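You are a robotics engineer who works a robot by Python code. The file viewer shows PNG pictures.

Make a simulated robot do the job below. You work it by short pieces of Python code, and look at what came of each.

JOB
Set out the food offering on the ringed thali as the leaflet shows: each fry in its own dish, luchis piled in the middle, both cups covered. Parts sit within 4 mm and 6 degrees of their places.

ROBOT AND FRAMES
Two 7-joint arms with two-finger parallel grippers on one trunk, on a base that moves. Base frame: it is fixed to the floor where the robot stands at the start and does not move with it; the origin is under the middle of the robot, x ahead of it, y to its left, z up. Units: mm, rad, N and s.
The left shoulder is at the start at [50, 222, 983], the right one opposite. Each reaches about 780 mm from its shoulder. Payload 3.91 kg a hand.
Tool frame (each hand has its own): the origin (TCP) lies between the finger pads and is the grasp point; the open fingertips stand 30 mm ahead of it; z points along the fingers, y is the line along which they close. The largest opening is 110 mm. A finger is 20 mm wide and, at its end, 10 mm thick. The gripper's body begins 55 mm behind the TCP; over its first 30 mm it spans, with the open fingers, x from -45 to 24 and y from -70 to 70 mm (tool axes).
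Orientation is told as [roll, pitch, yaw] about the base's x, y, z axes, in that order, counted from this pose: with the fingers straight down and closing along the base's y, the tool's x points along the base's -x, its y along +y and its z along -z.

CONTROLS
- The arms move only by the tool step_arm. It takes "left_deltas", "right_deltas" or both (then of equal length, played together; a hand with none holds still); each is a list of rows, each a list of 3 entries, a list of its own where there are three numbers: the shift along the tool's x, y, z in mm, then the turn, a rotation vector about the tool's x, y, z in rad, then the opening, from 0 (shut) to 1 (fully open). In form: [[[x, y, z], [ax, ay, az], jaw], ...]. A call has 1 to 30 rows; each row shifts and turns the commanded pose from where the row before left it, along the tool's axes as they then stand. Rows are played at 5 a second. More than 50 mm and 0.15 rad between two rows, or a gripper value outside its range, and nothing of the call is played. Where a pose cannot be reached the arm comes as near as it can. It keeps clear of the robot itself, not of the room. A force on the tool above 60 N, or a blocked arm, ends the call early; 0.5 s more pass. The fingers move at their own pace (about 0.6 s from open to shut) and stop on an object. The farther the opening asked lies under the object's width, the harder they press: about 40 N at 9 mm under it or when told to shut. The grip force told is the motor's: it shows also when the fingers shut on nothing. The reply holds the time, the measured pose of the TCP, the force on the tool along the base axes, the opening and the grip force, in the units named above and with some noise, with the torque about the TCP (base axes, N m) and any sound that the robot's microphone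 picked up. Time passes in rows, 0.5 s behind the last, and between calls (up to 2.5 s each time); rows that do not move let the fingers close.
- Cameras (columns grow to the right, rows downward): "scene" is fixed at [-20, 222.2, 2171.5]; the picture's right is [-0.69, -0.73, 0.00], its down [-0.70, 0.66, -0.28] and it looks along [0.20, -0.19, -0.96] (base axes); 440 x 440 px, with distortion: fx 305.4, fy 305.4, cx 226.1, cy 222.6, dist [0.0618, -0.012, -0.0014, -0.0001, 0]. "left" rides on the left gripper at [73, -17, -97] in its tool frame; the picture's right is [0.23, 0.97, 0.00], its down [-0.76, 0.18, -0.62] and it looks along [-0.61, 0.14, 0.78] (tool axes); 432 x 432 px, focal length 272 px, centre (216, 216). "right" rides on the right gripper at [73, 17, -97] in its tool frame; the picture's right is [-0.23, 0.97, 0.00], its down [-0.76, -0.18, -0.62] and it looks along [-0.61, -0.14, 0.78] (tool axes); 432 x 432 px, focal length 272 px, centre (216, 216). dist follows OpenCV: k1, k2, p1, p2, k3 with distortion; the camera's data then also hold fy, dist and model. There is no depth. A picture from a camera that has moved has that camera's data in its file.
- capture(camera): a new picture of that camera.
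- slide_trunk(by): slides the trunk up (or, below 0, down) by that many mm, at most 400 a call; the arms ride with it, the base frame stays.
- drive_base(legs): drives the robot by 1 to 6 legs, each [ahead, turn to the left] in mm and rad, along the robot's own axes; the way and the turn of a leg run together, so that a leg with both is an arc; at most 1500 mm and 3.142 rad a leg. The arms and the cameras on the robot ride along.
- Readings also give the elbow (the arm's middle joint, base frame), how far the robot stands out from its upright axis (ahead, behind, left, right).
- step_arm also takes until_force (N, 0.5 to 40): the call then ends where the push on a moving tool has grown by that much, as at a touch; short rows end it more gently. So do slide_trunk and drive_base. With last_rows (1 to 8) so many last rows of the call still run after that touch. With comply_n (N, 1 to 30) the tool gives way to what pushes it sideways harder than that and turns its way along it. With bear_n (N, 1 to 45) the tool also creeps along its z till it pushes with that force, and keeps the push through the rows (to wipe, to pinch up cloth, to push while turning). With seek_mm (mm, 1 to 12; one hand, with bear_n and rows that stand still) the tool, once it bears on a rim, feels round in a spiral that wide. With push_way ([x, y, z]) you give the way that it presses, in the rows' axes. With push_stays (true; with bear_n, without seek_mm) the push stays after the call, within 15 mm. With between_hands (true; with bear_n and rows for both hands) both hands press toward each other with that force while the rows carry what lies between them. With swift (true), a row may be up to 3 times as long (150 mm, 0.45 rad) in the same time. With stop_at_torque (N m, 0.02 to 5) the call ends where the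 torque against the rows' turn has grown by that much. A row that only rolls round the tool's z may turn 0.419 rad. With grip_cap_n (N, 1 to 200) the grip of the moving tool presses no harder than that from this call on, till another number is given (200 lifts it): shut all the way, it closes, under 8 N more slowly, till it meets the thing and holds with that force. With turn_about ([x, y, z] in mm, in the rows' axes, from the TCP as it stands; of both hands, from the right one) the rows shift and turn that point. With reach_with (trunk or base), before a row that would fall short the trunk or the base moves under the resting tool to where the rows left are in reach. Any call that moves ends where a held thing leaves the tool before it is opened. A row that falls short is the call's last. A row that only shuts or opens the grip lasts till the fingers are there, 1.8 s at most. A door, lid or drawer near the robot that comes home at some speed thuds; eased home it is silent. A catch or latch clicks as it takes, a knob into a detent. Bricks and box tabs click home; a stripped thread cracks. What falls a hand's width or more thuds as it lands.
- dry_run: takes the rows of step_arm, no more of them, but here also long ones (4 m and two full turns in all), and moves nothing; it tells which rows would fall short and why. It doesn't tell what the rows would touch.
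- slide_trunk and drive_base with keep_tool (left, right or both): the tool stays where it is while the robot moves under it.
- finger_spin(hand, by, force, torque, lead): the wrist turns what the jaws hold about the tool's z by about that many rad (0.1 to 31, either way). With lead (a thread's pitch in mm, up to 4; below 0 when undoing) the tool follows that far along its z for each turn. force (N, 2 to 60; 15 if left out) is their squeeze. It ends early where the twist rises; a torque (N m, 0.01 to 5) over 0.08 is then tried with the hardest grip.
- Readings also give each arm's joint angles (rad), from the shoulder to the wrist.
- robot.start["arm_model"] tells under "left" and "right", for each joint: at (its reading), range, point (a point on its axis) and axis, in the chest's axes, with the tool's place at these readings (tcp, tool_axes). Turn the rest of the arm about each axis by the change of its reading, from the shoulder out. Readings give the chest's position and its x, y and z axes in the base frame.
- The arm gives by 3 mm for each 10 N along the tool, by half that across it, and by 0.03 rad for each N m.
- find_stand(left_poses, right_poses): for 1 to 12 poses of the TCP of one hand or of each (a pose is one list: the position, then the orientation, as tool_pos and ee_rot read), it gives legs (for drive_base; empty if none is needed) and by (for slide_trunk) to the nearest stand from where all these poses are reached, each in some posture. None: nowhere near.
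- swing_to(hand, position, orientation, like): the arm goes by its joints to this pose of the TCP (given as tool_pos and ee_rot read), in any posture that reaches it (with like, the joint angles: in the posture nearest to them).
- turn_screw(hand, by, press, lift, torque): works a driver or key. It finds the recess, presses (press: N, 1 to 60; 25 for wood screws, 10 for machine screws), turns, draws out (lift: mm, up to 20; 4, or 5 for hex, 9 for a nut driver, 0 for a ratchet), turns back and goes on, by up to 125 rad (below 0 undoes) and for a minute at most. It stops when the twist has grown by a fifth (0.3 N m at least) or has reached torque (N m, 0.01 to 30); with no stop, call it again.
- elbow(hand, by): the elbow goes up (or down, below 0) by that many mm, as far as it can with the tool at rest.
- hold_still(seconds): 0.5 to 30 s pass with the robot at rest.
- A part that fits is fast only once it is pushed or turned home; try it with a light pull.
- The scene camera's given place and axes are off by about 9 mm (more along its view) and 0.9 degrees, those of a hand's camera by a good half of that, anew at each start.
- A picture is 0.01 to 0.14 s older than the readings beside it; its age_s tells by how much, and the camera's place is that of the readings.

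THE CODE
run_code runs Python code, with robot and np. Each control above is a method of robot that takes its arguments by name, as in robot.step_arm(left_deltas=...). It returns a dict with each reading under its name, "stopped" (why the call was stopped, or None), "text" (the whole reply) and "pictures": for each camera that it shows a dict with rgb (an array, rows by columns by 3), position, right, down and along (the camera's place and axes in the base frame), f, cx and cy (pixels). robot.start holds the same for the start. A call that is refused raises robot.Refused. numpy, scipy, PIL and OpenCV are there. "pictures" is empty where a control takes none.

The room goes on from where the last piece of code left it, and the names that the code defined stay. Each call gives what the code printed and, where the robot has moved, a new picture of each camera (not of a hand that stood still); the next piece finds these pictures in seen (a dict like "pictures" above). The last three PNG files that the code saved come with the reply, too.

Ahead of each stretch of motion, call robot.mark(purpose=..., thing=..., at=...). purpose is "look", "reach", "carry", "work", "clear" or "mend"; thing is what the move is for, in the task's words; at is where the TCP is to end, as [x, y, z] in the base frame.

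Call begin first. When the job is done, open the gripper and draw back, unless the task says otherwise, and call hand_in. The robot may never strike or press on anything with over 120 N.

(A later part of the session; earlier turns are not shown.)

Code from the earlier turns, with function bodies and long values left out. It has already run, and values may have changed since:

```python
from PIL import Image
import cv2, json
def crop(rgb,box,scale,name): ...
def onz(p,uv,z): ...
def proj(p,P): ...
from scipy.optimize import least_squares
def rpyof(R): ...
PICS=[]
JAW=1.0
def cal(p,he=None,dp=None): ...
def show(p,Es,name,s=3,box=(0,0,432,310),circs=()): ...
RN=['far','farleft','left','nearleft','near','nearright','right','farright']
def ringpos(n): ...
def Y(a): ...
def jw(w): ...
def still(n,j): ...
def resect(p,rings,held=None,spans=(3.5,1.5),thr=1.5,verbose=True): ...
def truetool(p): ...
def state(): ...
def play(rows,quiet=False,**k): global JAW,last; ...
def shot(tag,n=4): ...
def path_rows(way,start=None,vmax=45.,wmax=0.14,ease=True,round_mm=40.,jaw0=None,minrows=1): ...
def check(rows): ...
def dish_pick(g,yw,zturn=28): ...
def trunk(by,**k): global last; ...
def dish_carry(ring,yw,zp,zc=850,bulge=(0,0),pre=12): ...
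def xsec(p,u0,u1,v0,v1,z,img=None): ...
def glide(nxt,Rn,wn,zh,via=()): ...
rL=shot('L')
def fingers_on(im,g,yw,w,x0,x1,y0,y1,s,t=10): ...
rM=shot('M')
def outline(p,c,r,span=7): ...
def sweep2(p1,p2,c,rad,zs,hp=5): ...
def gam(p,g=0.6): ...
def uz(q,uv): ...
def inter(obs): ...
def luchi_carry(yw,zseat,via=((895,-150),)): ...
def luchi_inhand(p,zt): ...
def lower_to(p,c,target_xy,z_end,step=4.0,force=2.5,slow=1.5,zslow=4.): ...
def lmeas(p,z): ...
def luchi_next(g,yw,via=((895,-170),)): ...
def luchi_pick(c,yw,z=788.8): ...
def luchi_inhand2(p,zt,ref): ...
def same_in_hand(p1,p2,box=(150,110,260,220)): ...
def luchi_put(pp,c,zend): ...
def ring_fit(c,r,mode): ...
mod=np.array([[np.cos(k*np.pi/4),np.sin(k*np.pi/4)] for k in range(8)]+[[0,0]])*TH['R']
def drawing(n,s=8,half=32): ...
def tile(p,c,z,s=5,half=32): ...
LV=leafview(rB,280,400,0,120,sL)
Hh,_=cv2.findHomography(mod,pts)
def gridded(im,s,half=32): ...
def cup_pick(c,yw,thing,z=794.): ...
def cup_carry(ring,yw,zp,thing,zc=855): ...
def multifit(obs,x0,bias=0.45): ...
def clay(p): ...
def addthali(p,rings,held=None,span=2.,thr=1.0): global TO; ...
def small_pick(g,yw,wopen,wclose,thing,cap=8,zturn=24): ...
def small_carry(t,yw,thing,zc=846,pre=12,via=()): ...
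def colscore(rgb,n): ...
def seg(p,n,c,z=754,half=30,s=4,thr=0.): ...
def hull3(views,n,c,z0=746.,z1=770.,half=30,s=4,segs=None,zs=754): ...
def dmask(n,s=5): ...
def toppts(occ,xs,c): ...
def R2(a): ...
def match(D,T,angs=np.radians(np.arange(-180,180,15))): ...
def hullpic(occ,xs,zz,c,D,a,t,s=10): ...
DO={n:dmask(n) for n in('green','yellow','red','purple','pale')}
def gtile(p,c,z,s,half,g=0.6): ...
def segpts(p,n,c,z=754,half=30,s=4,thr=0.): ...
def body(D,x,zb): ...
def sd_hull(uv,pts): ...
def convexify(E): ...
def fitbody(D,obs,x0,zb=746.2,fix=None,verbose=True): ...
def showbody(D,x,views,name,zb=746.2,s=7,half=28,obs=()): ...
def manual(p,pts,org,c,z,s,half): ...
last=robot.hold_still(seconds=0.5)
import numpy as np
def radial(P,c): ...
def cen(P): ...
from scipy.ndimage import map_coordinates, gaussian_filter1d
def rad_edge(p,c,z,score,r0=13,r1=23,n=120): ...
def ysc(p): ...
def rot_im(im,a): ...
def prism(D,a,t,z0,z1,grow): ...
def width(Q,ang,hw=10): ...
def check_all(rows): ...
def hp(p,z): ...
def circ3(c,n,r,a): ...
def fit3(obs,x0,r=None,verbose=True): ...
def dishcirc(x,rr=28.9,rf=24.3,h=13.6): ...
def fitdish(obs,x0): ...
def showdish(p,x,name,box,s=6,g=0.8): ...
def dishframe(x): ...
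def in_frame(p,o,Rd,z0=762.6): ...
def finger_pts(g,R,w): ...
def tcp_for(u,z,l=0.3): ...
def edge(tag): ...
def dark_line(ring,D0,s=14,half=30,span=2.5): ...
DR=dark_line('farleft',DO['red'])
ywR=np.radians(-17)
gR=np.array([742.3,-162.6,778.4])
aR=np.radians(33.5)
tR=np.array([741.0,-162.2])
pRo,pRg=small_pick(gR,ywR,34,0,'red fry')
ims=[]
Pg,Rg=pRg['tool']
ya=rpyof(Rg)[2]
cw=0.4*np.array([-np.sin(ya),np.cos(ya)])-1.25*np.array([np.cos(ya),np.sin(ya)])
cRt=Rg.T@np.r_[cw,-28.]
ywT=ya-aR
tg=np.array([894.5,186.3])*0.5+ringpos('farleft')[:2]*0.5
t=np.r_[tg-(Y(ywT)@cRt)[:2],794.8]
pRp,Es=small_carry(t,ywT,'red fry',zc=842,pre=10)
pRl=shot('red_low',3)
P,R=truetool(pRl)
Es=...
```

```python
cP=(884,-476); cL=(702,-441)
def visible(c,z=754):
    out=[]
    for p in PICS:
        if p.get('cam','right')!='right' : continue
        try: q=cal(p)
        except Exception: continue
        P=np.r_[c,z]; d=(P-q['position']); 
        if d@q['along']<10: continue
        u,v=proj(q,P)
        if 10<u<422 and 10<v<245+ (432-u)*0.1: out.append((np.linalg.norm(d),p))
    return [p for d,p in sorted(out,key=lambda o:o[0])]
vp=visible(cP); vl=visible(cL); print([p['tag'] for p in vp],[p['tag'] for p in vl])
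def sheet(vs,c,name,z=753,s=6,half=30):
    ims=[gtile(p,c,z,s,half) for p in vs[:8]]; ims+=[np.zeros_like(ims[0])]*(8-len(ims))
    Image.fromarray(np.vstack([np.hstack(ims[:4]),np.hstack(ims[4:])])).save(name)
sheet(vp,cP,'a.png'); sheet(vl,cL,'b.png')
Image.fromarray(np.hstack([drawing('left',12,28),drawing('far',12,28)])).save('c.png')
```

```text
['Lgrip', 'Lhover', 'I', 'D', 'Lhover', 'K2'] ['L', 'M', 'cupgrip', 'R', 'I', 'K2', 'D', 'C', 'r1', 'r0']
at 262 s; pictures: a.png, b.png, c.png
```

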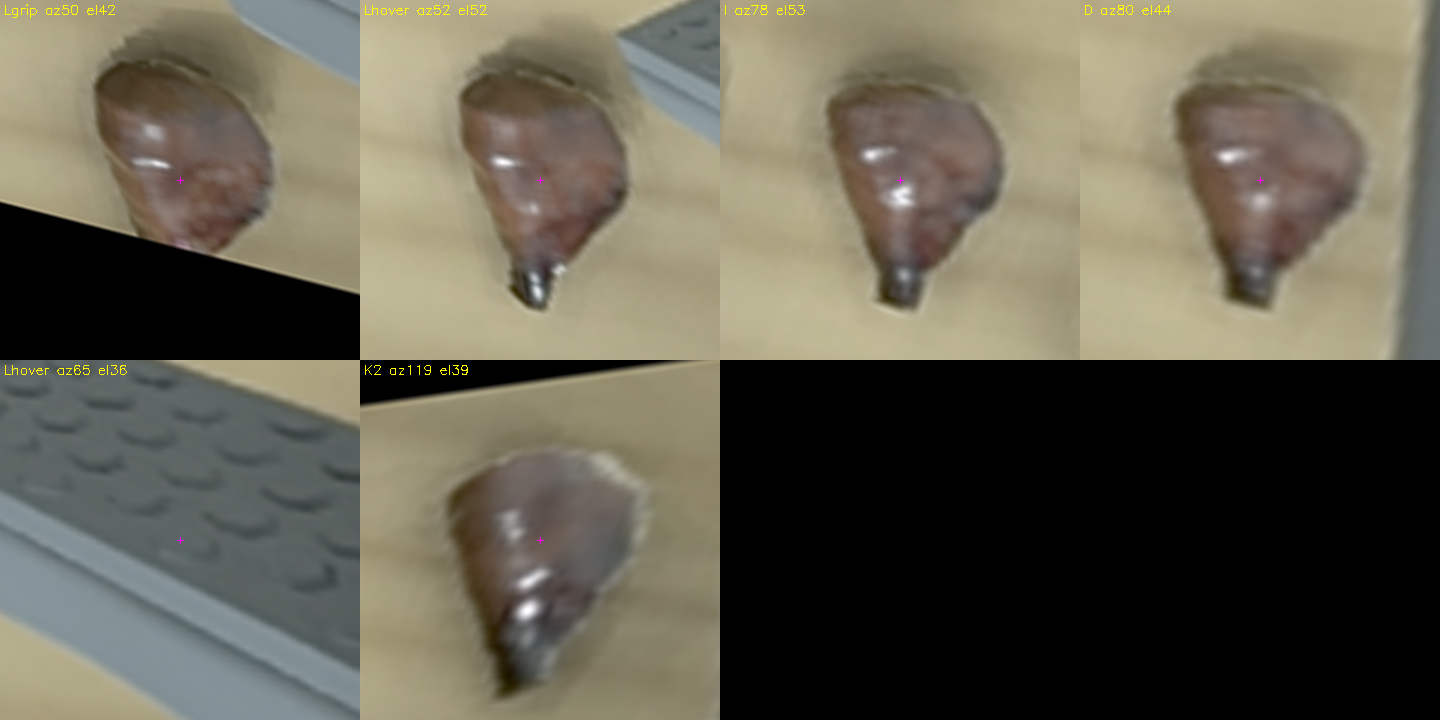

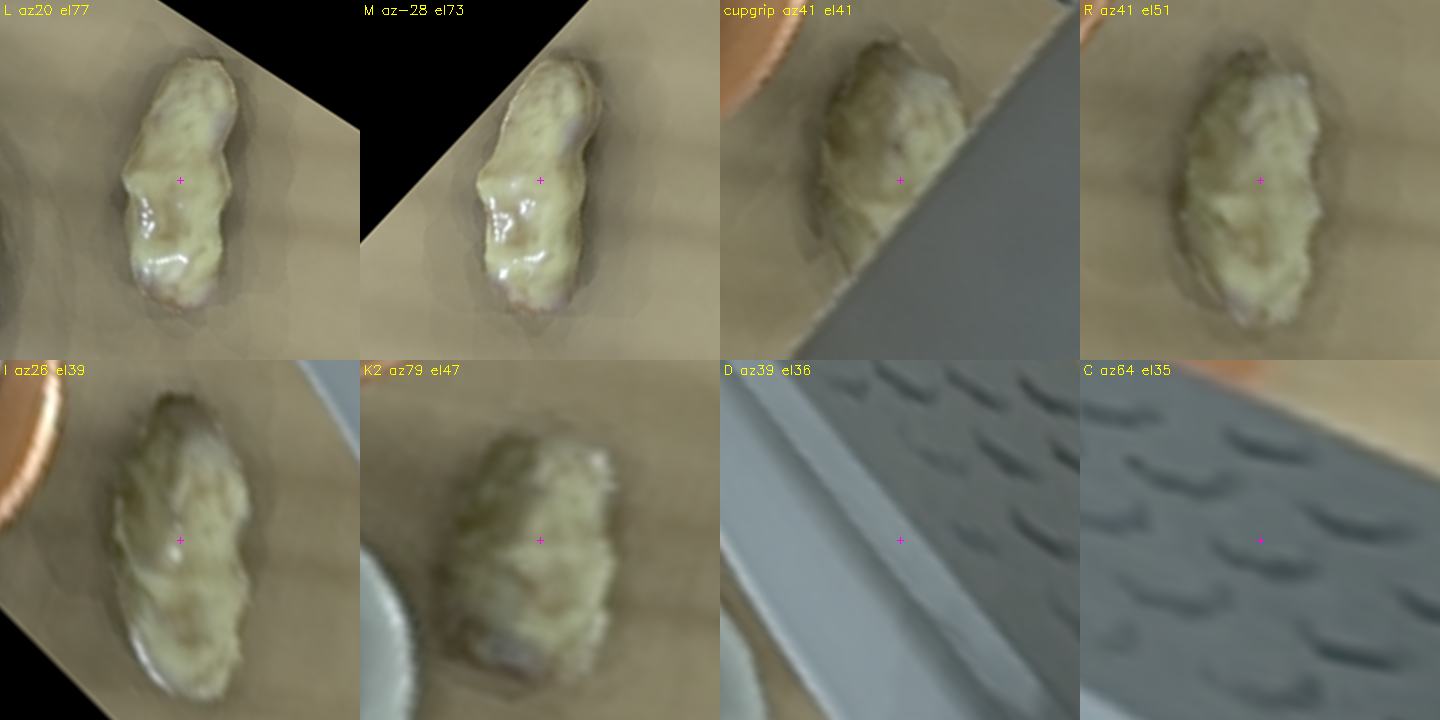

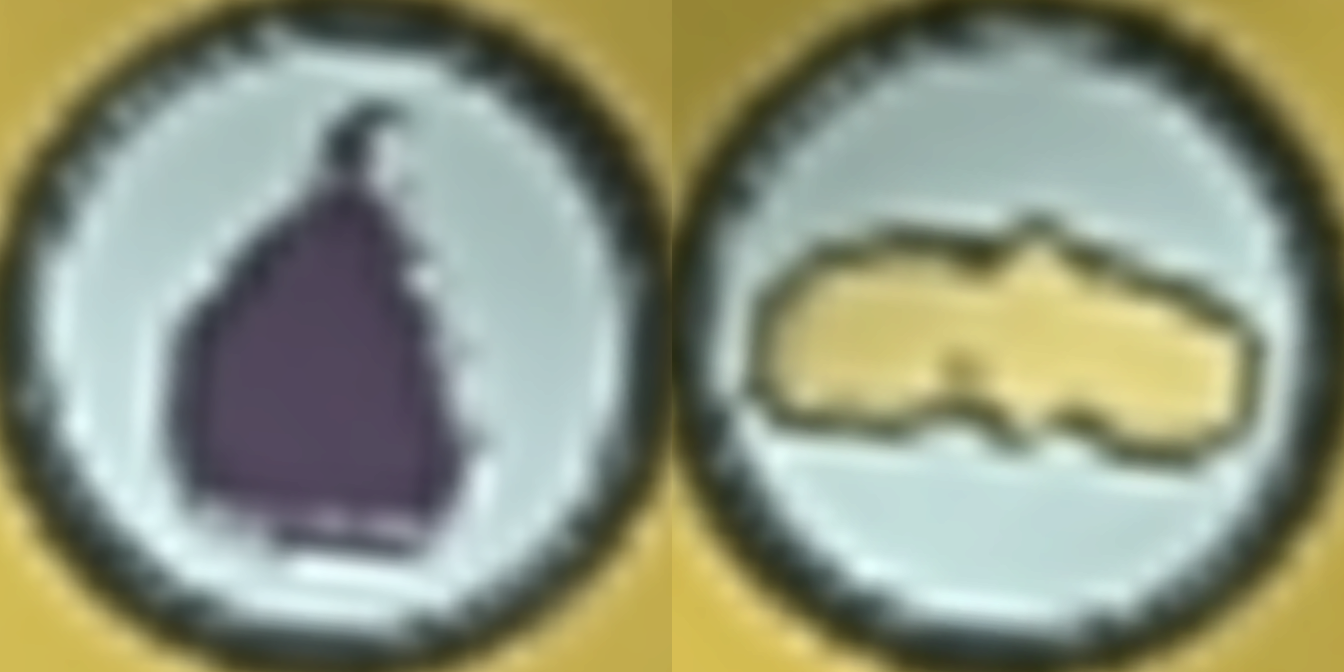

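```python
ywU=np.radians(-165); gP=np.array([886.,-478.,778.4])
p0,Rs=state(); y0=rpyof(Rs)[2]
way=[(np.r_[p0[:2],842],Rs,JAW),(np.array([845,-60,850.]),Y(y0+(ywU-y0)*0.35),jw(38)),(np.array([865,-380,846.]),Y(y0+(ywU-y0)*0.85),jw(42)),(np.r_[gP[:2],826],Y(ywU),jw(42))]
rows,ps=path_rows(way,round_mm=40,vmax=47,wmax=0.148); print(len(rows))
r2_,_=path_rows([(gP,Y(ywU),jw(42))],start=ps[-1],vmax=22); check_all(rows+r2_)
robot.mark(purpose='reach',thing='purple fry',at=np.round(gP).tolist())
play(rows); rW=shot('purphov')
DP=DO['purple']
c_=(884,-476); im=np.ascontiguousarray(gtile(rW,c_,752,11,36,g=0.8))
fingers_on(im,gP,ywU,36,c_[0]-36,c_[0]+36,c_[1]-36,c_[1]+36,11)
Image.fromarray(im).save('a.png')
d=np.ascontiguousarray(drawing('left',12,28))
for x,y in DP: cv2.circle(d,(int((28-y)*12),int((28-x)*12)),1,(255,0,0),-1)
Image.fromarray(d).save('b.png')
```

```text
19
t 266.5  now [ 885.69 -478.14  825.44] [   -1.38     0.43 -2881.28] inn [-0.52 -0.23 -0.94] F [-0.4, -0.6, 0.1] w 42.3 gf 0.1
     q [1.63, 2.155, -1.66, 1.531, -1.599, 1.529, -0.045] elbow [600.9, -524.4, 1028.6] chest z 1038.9
at 266 s; pictures: scene, right, a.png, b.png
```

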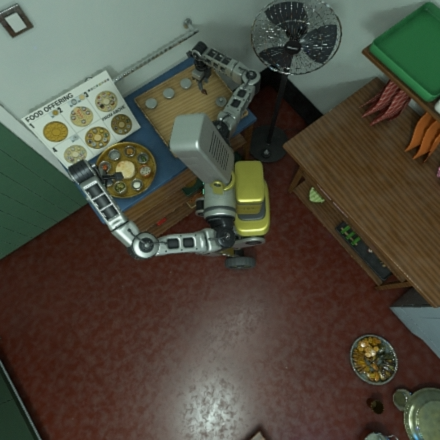

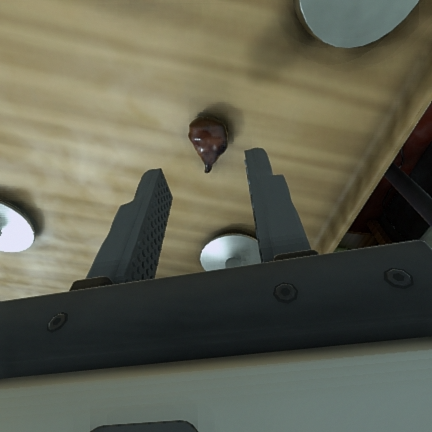

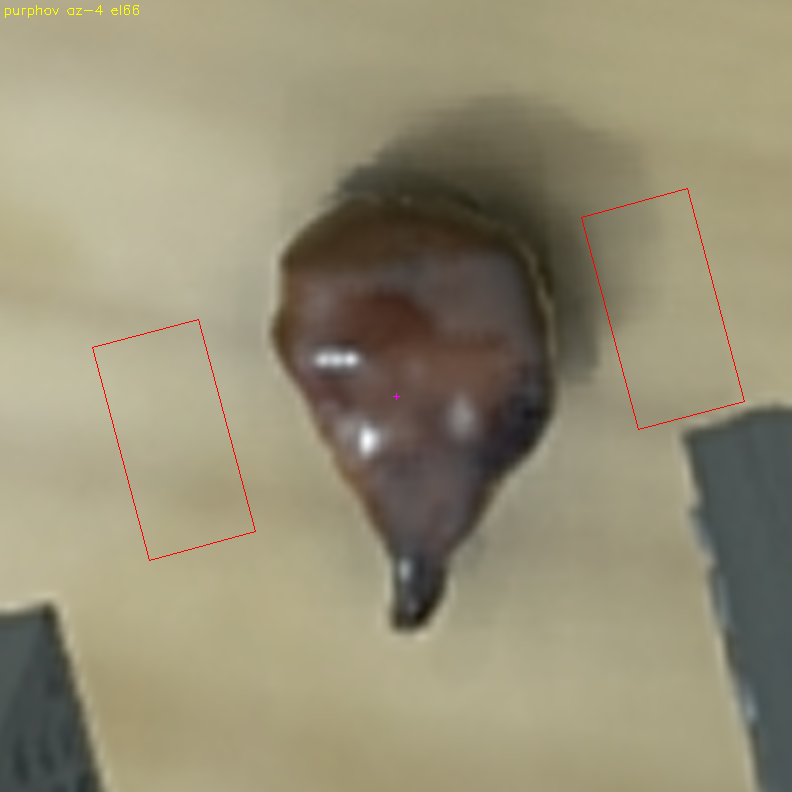

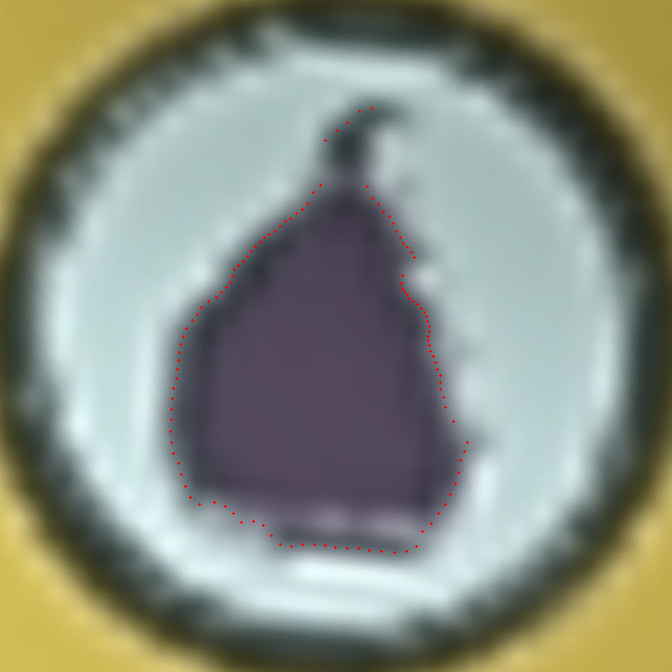

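```python
vs=[vp[1],vp[2],vp[3],vp[5]]
ims=[gtile(p,c_,752,10,30,g=0.8) for p in vs]
Image.fromarray(np.vstack([np.hstack(ims[:2]),np.hstack(ims[2:])])).save('a.png')
print(LV.shape)
uv=cv2.perspectiveTransform(np.array([[mod[RN.index('left')]]],float),Hh)[0,0]; print(uv)
Image.fromarray(LV.astype(np.uint8)).save('b.png')
```

```text
(1080, 1080, 3)
[203.19 518.53]
at 266 s; pictures: a.png, b.png
```

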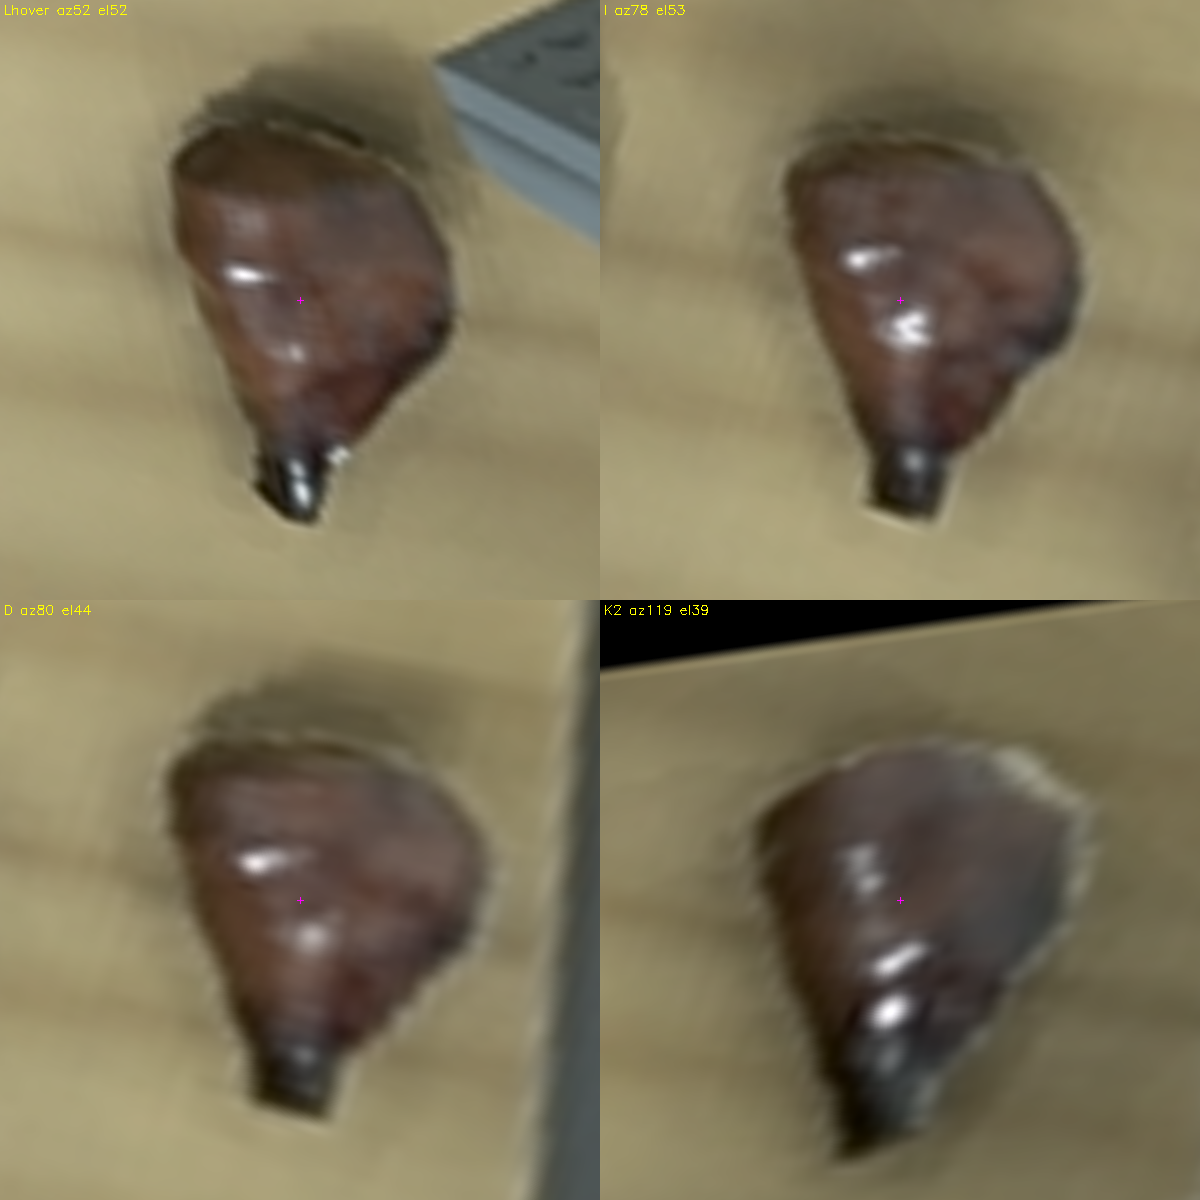

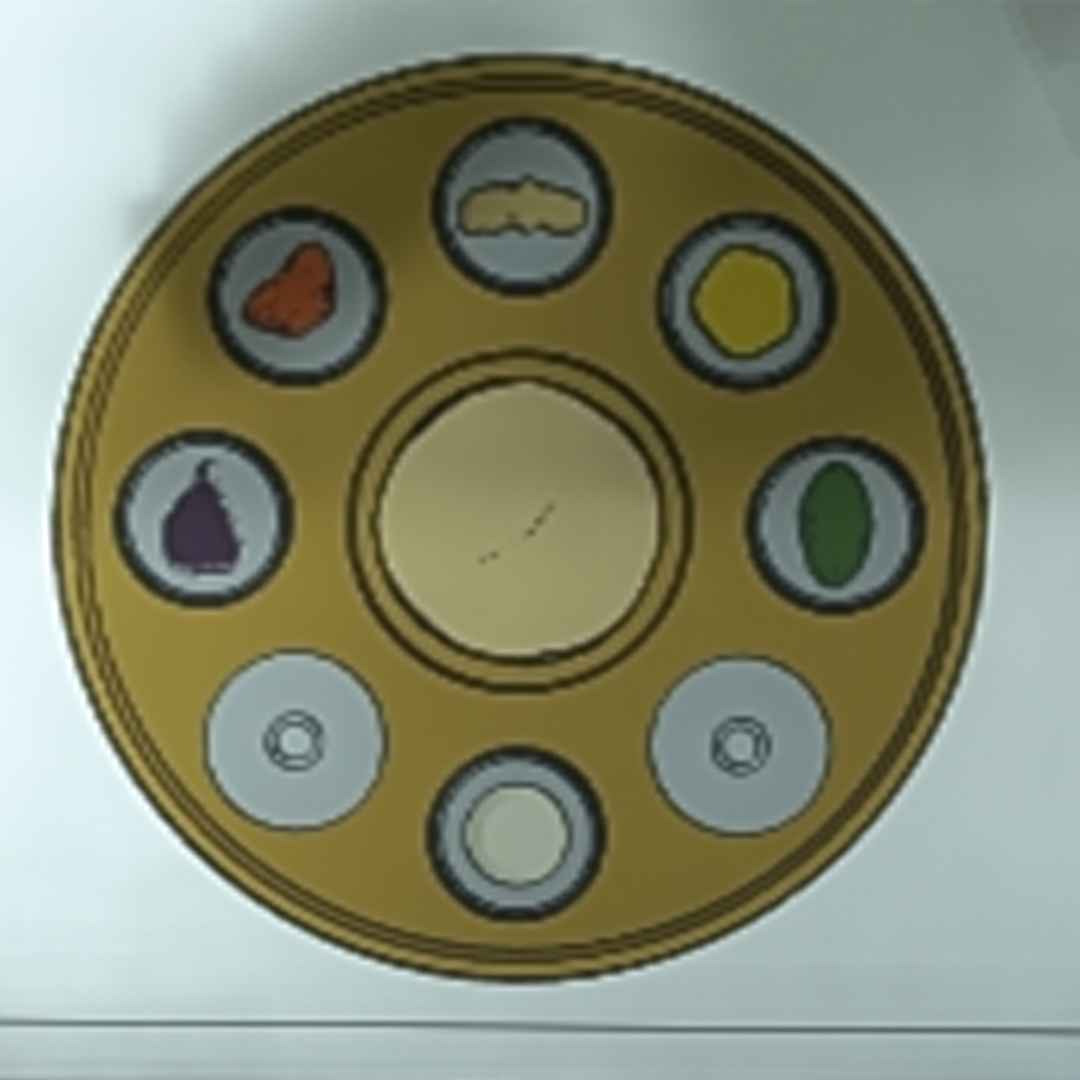

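```python
sil=[(rW,manual(rW,[(395,198),(350,200),(310,225),(283,255),(277,300),(274,340),(290,375),(320,425),(350,480),(380,530),(392,560),(391,600),(392,628),(415,633),(437,612),(446,570),(455,550),(480,510),(500,478),(535,450),(553,410),(556,350),(550,300),(535,260),(505,230),(460,212)],(0,0),c_,752,11,36)),
(vs[0],manual(vs[0],[(240,122),(200,135),(172,160),(172,210),(182,260),(205,320),(230,385),(256,440),(255,485),(275,510),(305,526),(322,510),(330,470),(350,455),(390,410),(440,360),(457,320),(453,265),(435,215),(405,172),(355,148),(300,128)],(0,0),c_,752,10,30)),
(vs[1],manual(vs[1],[(860,138),(810,155),(783,180),(790,240),(810,310),(840,385),(868,450),(867,502),(930,521),(945,490),(950,462),(985,435),(1025,380),(1065,345),(1083,295),(1075,240),(1045,190),(1020,165),(970,148),(920,138)],(600,0),c_,752,10,30)),
(vs[2],manual(vs[2],[(240,735),(195,745),(168,775),(172,830),(192,900),(220,980),(248,1040),(250,1098),(325,1119),(338,1075),(375,1040),(420,985),(470,945),(490,885),(480,830),(445,785),(400,755),(330,738)],(0,600),c_,752,10,30)),
(vs[3],manual(vs[3],[(930,740),(870,755),(810,785),(757,825),(762,880),(785,970),(810,1040),(835,1100),(838,1160),(880,1150),(925,1130),(940,1080),(985,1025),(1040,960),(1080,900),(1090,820),(1050,785),(1000,750)],(600,600),c_,752,10,30))]
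dp_=np.array([(380,103),(345,120),(325,145),(322,185),(290,215),(255,245),(230,280),(195,315),(178,350),(171,420),(178,470),(192,503),(230,520),(275,542),(340,550),(410,553),(435,530),(458,490),(466,445),(450,400),(440,350),(428,310),(410,260),(392,220),(370,185),(372,140),(395,112)],float)
DP=np.stack([28-dp_[:,1]/12,28-dp_[:,0]/12],1)
# visual hull
xs=np.arange(858,906,.4); ys=np.arange(-496,-460,.4); zs=np.arange(746.4,772,.4)
G=np.stack(np.meshgrid(xs,ys,zs,indexing='ij'),-1).reshape(-1,3); ok=np.ones(len(G),bool)
from matplotlib.path import Path as MP
```

```text
Traceback (most recent call last):
  File "code132", line 11, in <module>
    from matplotlib.path import Path as MP
ModuleNotFoundError: No module named 'matplotlib'
at 266 s; pictures: none, as the robot has not moved
```

```python
ok=np.ones(len(G),bool)
for p,E in sil:
    m=np.zeros((432*8,432*8),np.uint8); cv2.fillPoly(m,[np.round((E+.5)*8).astype(np.int32)],1); m=cv2.dilate(m,np.ones((5,5),np.uint8))
    uv=np.clip(((proj(cal(p),G)+.5)*8).astype(int),0,432*8-1); ok&=m[uv[:,1],uv[:,0]]>0
V=ok.reshape(len(xs),len(ys),len(zs)); top=np.where(V.any(2),(V*np.arange(len(zs))).max(2)*.4+.2,0)
print('height',top.max()); 
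ims=[]
for z in (747.5,750,752.5,755,758,761):
    k=int((z-746.4)/.4); im=(V[:,:,k]*160+V.any(2)*60).astype(np.uint8)[::-1,::-1]; im=cv2.resize(im,None,fx=3,fy=3,interpolation=cv2.INTER_NEAREST); cv2.putText(im,str(z),(3,14),0,.5,255); ims.append(im)
Image.fromarray(np.hstack(ims)).save('a.png')
def sections(D,n=26):
    xs_=np.linspace(D[:,0].min()+.05,D[:,0].max()-.05,n); out=[]
    for x in xs_:
        a,b=D,np.roll(D,-1,0); k=(a[:,0]-x)*(b[:,0]-x)<0; y=a[k,1]+(x-a[k,0])/(b[k,0]-a[k,0])*(b[k,1]-a[k,1]); out.append((x,(y.max()+y.min())/2,(y.max()-y.min())/2))
    return np.array(out)
S=sections(DP,40); ph_=np.linspace(0,2*np.pi,24,endpoint=False)
def pbody(x):
    a,tx,ty,zc,slope,k,g,sh=x; w=np.maximum(S[:,2]+g,.3); hh=k*np.maximum(w,gaussian_filter1d(w,2)); 
    X=np.repeat(S[:,0:1]*(1+g/19),24,1); Y_=S[:,1:2]+w[:,None]*np.cos(ph_); Z=746.2+zc+slope*S[:,0:1]+hh[:,None]*np.sin(ph_)+sh*w[:,None]*np.cos(ph_)
    P=np.stack([X.ravel(),Y_.ravel(),np.maximum(Z.ravel(),746.2)],1); P[:,:2]=P[:,:2]@R2(a).T+[tx,ty]; return P
th=np.linspace(0,2*np.pi,48,endpoint=False); U=np.stack([np.cos(th),np.sin(th)],1)
def fitp(sil,x0,verbose=True):
    def f(x):
        P=pbody(x[:8]); r=[]
        for i,(p,E) in enumerate(sil):
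            q=cal(p); A=onz(q,proj(q,P),752)[:,:2]; B=onz(q,E,752)[:,:2]+x[8+2*i:10+2*i]
            r.append(((A@U.T).max(0)-(B@U.T).max(0))*(1 if i==0 else .6))
        r.append(x[8:]*2.5); r.append([x[7]*3]); return np.concatenate(r)
    s=least_squares(f,np.r_[x0,np.zeros(2*len(sil))],loss='soft_l1',f_scale=.5,jac=lambda y:np.stack([(f(y+d)-f(y-d))/(2*d.sum()) for d in np.diag([.004,.08,.08,.1,.01,.01,.05,.01]+[.08]*2*len(sil))],1))
    print('a %.1f'%np.degrees(s.x[0]),s.x[1:],'rms %.2f'%np.sqrt(np.mean(s.fun**2))); return s.x
xp=fitp(sil,[np.pi,882,-477,7,0,.7,-.3,0])
ims=[]
for p,E in sil[:4]:
    im=np.ascontiguousarray(gtile(p,c_,752,8,28,g=0.8)); q=cal(p); A=onz(q,proj(q,pbody(xp[:8])),752)
    m=np.zeros(im.shape[:2],np.uint8); pts_=np.stack([(c_[1]+28-A[:,1])*8,(c_[0]+28-A[:,0])*8],1).astype(np.int32).reshape(40,24,2)
    for i in range(39): cv2.fillConvexPoly(m,cv2.convexHull(pts_[i:i+2].reshape(-1,2)),1)
    cv2.drawContours(im,cv2.findContours(m,cv2.RETR_EXTERNAL,cv2.CHAIN_APPROX_NONE)[0],-1,(0,255,255),1); ims.append(im)
Image.fromarray(np.vstack([np.hstack(ims[:2]),np.hstack(ims[2:])])).save('b.png')
```

```text
height 23.0
a 188.4 [ 880.91 -477.8     3.7    -0.04    0.9     0.46   -0.     -0.54   -0.33    0.1    -0.26   -0.06    1.13   -0.11    0.67    1.5    -0.06] rms 0.52
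at 266 s; pictures: a.png, b.png
```

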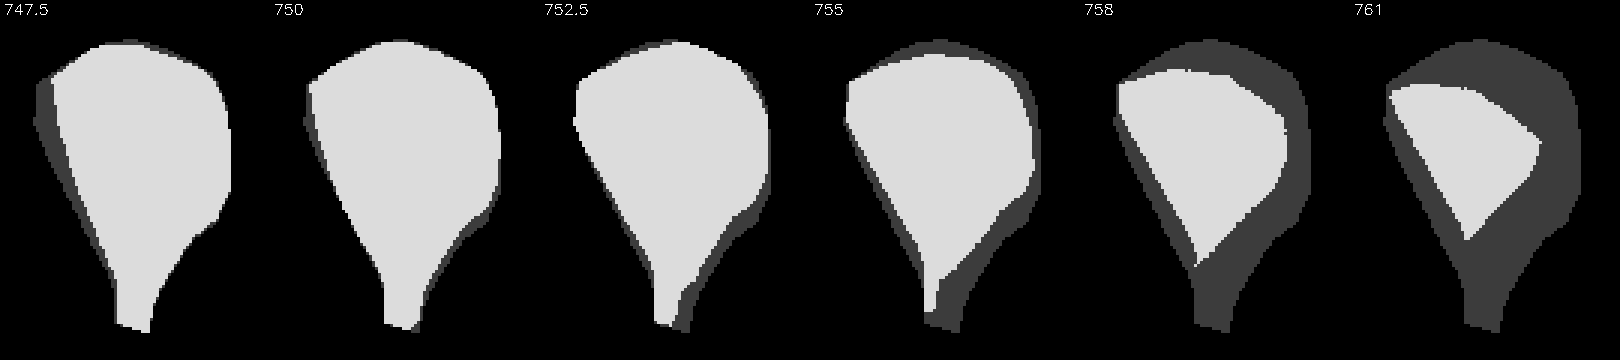

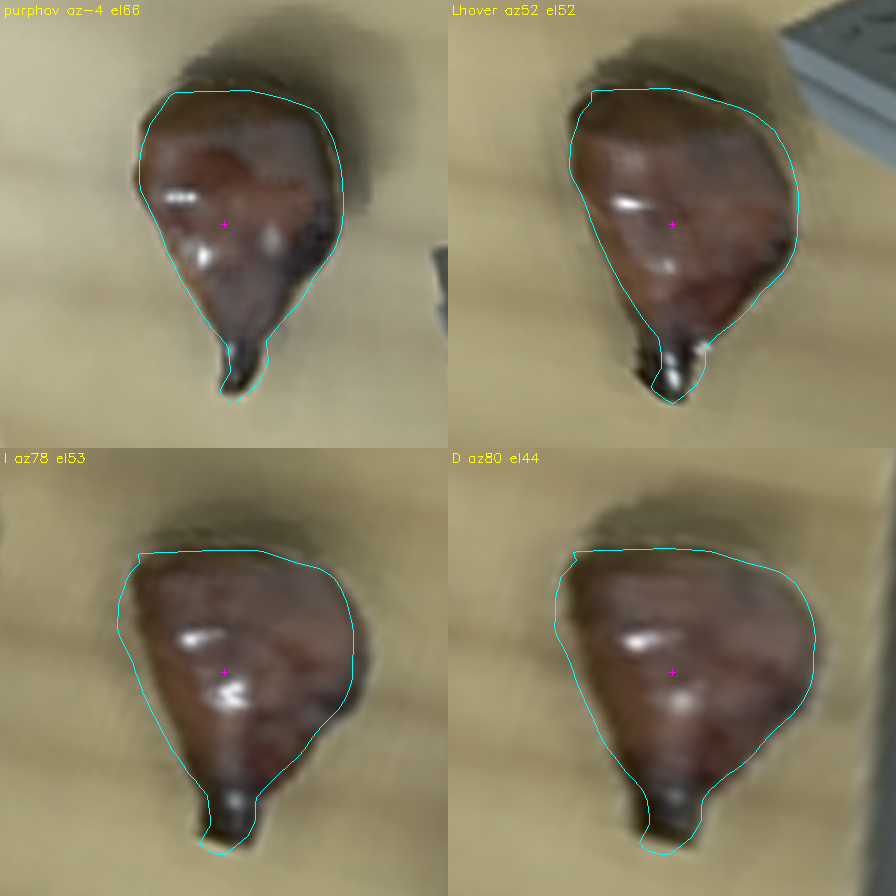

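```python
aP=np.radians(188.2); tP=np.array([881.4,-477.5]); ywU=np.radians(-163); gP=np.array([888.6,-477.7,778.9])
pPo,pPg=small_pick(gP,ywU,37,0,'purple fry')
ims=[]
for q in (pPo,pPg):
    im=np.ascontiguousarray(gtile(q,c_,752,11,30,g=0.6))
    for x,y in DP@R2(aP).T+tP-c_: cv2.circle(im,(int((30-y)*11),int((30-x)*11)),2,(0,255,255),-1)
    ims.append(im)
Image.fromarray(np.hstack(ims)).save('a.png')
```

```text
t 268.0  now [ 888.28 -477.36  778.44] [   -0.05     1.32 -2846.48] inn [-0.53  0.57 -0.76] F [-0.2, -0.2, 0.1] w 38.0 gf 0.1
t 269.6  now [ 888.2  -477.3   778.37] [   -0.08     1.56 -2846.75] inn [-0.44  0.43 -0.57] F [-0.6, -0.1, -0.7] w 23.1 gf 5.1
at 270 s; pictures: scene, right, a.png
```

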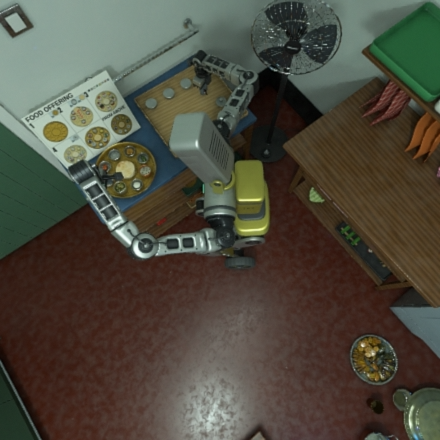

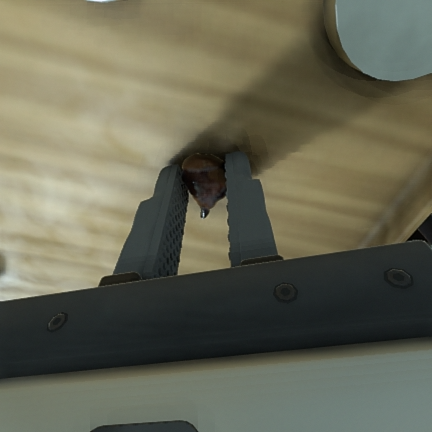

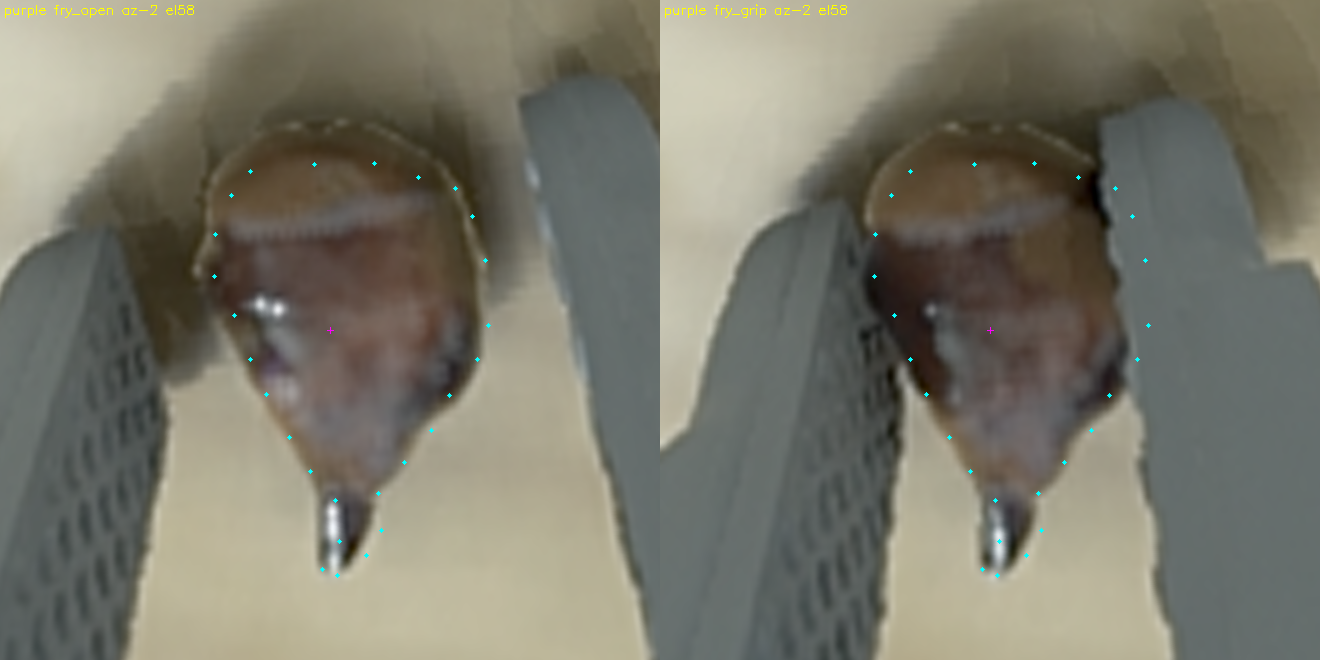

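```python
Pg,Rg=pPg['tool']; ya=rpyof(Rg)[2]; cPt=Rg.T@np.r_[np.array([881.4,-476.9])-Pg[:2],-28.]; ywT=ya-aP+2*np.pi; print(cPt,ywT,ringpos('left'))
tg=np.array([824.5,224.1])*0.5+ringpos('left')[:2]*0.5
t=np.r_[tg-(Y(ywT)@cPt)[:2],794.8]
robot.mark(purpose='carry',thing='purple fry',at=np.round(t).tolist())
p0,Rs=state(); yy=lambda k:Y(ya+(ywT-ya)*k)
way=[(np.r_[p0[:2],842],Rs,JAW),(np.r_[p0[:2]*0.5+t[:2]*0.5-[10,0],846],yy(0.5),JAW),(np.r_[t[:2],842],yy(1),JAW),(t+[0,0,10],yy(1),JAW)]
rows,ps=path_rows(way,round_mm=34,vmax=44,wmax=0.148); print(len(rows)); check_all(rows); play(rows)
pPp=shot('purple_pre'); Es=resect(pPp,RN+['ctr'],held=(24,12,38))
print(same_in_hand(pPg,pPp,box=(170,135,245,230))); P,R=truetool(pPp); print(P,rpyof(R))
show(pPp,Es,'a.png',circs=[(np.r_[824.5,224.1,762.6],28.9)])
crop(np.hstack([gam(pPg,0.5)[130:240,150:270],gam(pPp,0.7)[130:240,150:270]]),(0,0,240,110),6,'b.png')
```

```text
[-6.44 -2.35 27.99] 0.15172430587562502 [824.12 224.12 744.69]
26
t 275.3  now [817.06 225.51 804.75] [ -2.23   1.31 152.12] inn [-0.88  0.08 -0.08] F [-0.7, 0.0, 0.4] w 23.1 gf 5.0
     q [1.499, 0.222, -1.616, 0.742, -1.571, 1.482, -1.934] elbow [738.4, -48.9, 1023.8] chest z 1042.5
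   resect purple_pre [('far', 'out', 7), ('left', 'out', 21), ('ctr', 'c', 24)] dp [-0.75 -0.07 -0.38] [-0.76 -0.02 -0.43] cost 4.2
(np.int64(0), np.int64(0), 0.58)
[816.31 225.33 804.38] [-0.    0.    0.15]
at 275 s; pictures: scene, right, a.png, b.png
```

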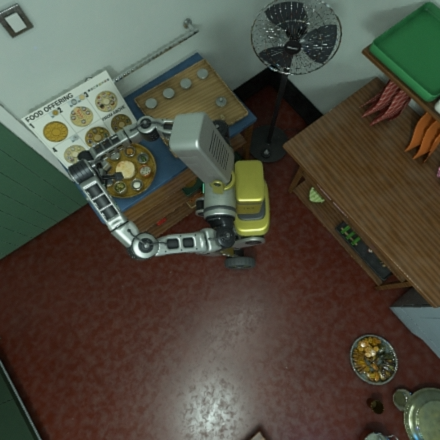

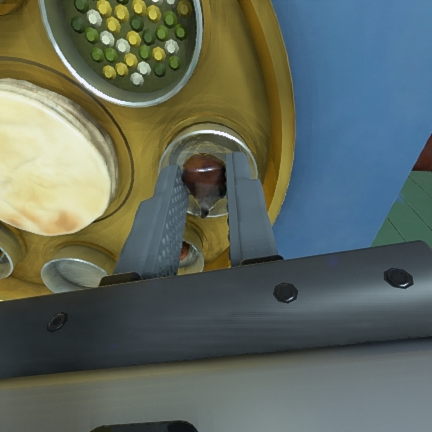

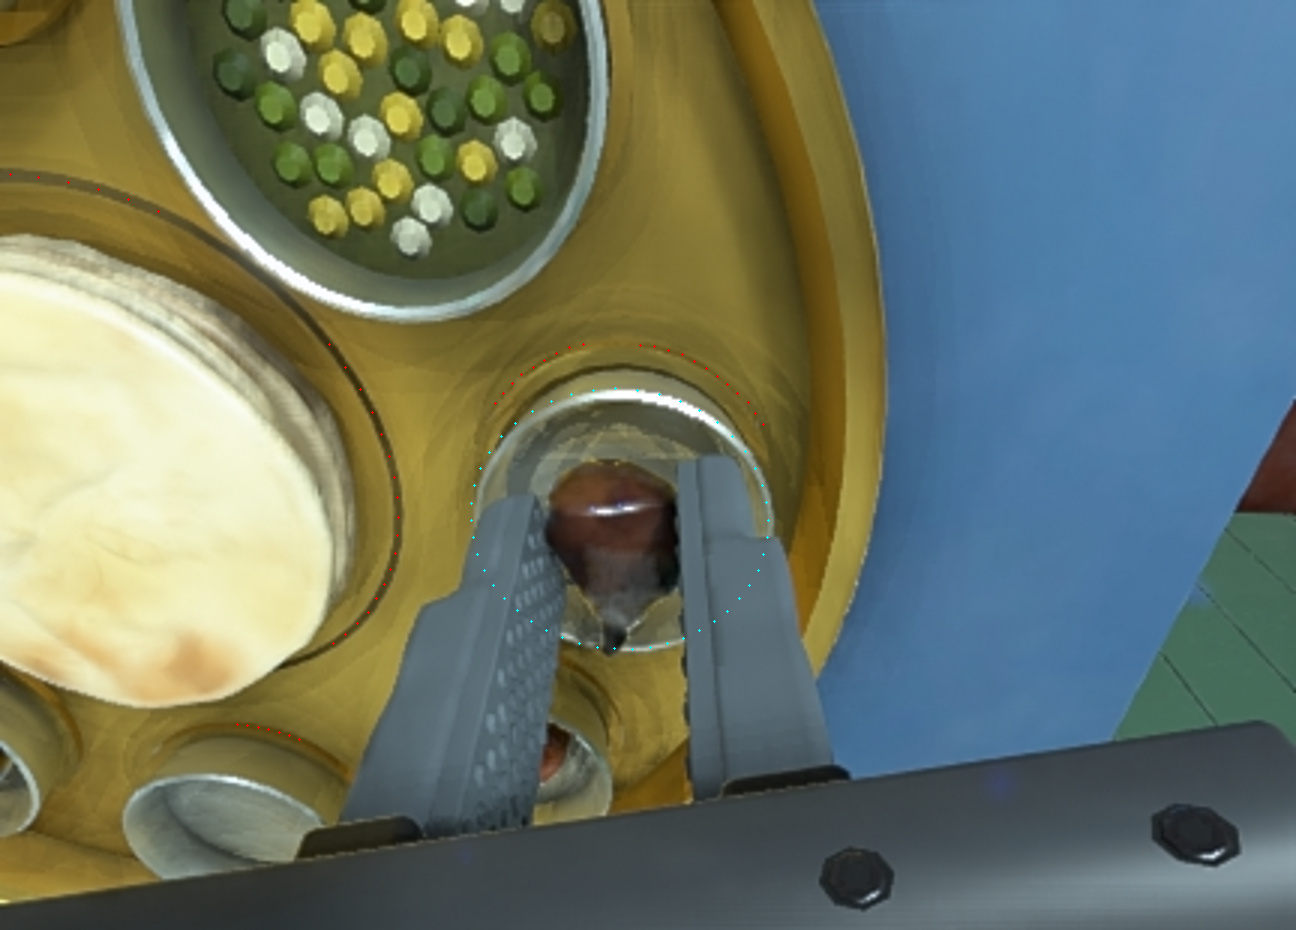

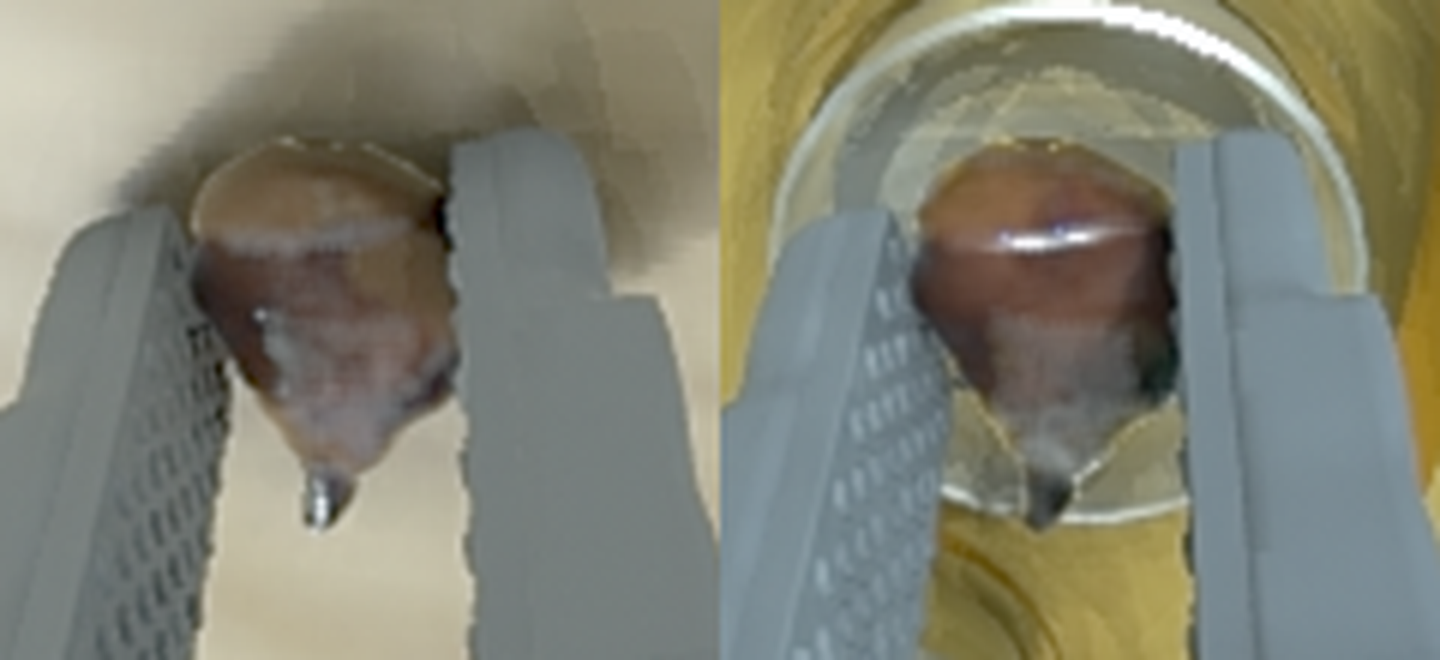

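```python
robot.mark(purpose='carry',thing='purple fry',at=np.round(t).tolist())
lower_to(pPp,cPt,tg,794.1,force=2.0,zslow=3.)
pPl=shot('purple_low',3); Es=resect(pPl,RN+['ctr'],held=(24,12,38)); P,R=truetool(pPl); print(P,(P+R@cPt),tg,rpyof(R)*1000)
if np.linalg.norm((P+R@cPt)[:2]-tg)<1.3 and P[2]>793.8 and not last['stopped']:
    p0,Rs=state(); robot.mark(purpose='clear',thing='purple fry',at=np.round(np.r_[p0[:2],830]).tolist())
    play(still(2,jw(36)),quiet=True)
    pPr=shot('purple_rel'); Es=resect(pPr,RN+['ctr'],held=(24,12,38))
    cF=tg; im=np.ascontiguousarray(gtile(pPr,cF,754.4,12,32,g=0.7))
    for x,y in DP: cv2.circle(im,(int((32-y)*12),int((32-x)*12)),2,(0,255,255),-1)
    Image.fromarray(im).save('a.png')
```

```text
off [-1.31 -0.22]
t 276.6  now [818.31 225.53 794.61] [ -2.03   1.93 151.85] inn [-0.61 -0.29  0.19] F [-0.7, 0.4, -0.2] w 23.1 gf 5.4
   resect purple_low [('far', 'out', 7), ('left', 'out', 17), ('nearleft', 'out', 6), ('ctr', 'c', 21)] dp [ 0.16 -0.17  0.01] [-0.71 -1.39 -0.02] cost 7.4
[818.6  225.29 794.72] [825.32 223.85 766.74] [824.31 224.11] [ -2.94   0.67 151.83]
t 277.4  now [818.25 225.44 794.59] [ -2.21   2.16 151.84] inn [-0.46 -0.32  0.08] F [-0.5, -0.4, 1.3] w 36.1 gf 0.1
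   resect purple_rel [('left', 'out', 17), ('ctr', 'c', 13)] dp [ 0.42 -0.14  0.01] [-0.15 -0.37 -0.05] cost 1.9
at 277 s; pictures: scene, right, a.png
```

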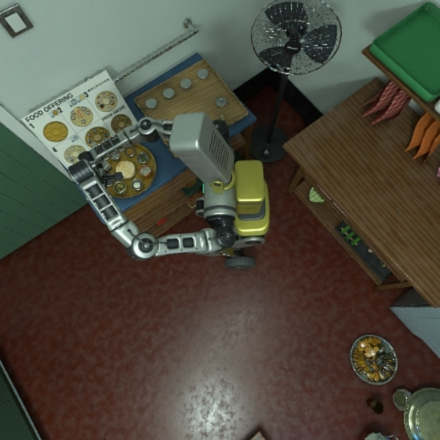

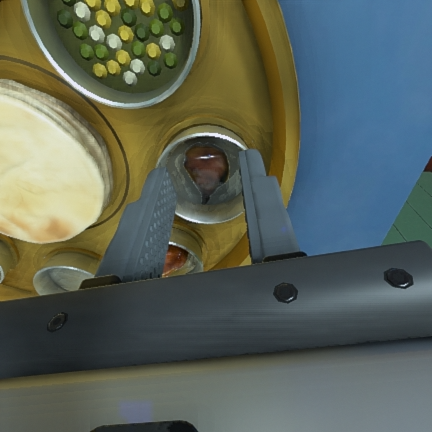

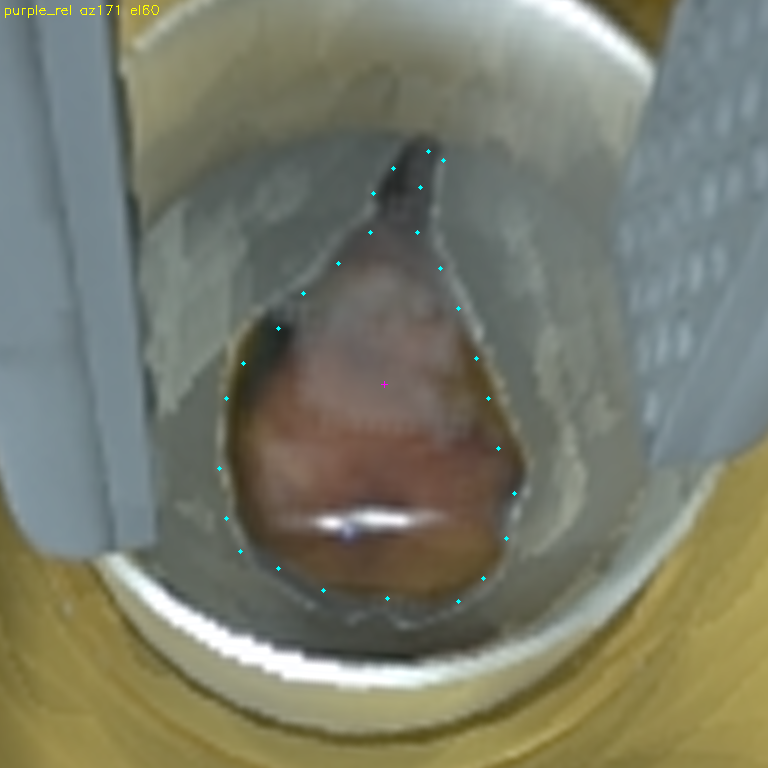

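```python
DL=dark_line('far',DO['pale'],span=2.0)
c_=(701.5,-441); ims=[gtile(p,c_,753,12,27,g=0.8) for p in (rL,rM)]
Image.fromarray(np.hstack(ims)).save('a.png')
d=np.ascontiguousarray(drawing('far',12,27))
for x,y in DL: cv2.circle(d,(int((27-y)*12),int((27-x)*12)),1,(0,0,255),-1)
Image.fromarray(np.hstack([d,rot_im(drawing('far',12,27),88)])).save('b.png')
p0,Rs=state()
for yw in (-0.12,-3.26):
    y0=rpyof(Rs)[2]
    rows,ps=path_rows([(np.r_[p0[:2],845],Rs,JAW),(np.array([790,-150,850.]),Y((y0+yw)/2),JAW),(np.array([702,-441,830.]),Y(yw),JAW),(np.array([702,-441,778.]),Y(yw),JAW)],ease=False,vmax=49,wmax=0.149)
    print(yw,len(rows),robot.dry_run(right_deltas=rows[:30])['text'])
    print(robot.find_stand(right_poses=[[702,-441,778,0,0,yw],[702,-441,840,0,0,yw],[914.7,111.4,794,0,0,yw-1.55],[914.7,111.4,840,0,0,yw-1.55]])['text'])
```

```text
-0.12 16 right hand would fall short: row 14, 15 (row 14: joint 2 at its end (1 is at the shoulder); short by 9.0 mm and 0.0 rad; another posture of the arm reaches the last pose; with reach_with the robot looks for a place from which the rows are in reach)
legs: [[0.0, 0.524]]
by: 0.0
-3.26 25 right hand would fall short: row 22, 23, 24 (row 22: joint 2 at its end (1 is at the shoulder); short by 7.0 mm and 0.035 rad; another posture of the arm reaches the last pose; with reach_with the robot looks for a place from which the rows are in reach)
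legs: [[0.0, 0.524]]
by: 0.0
at 277 s; pictures: scene, a.png, b.png
```

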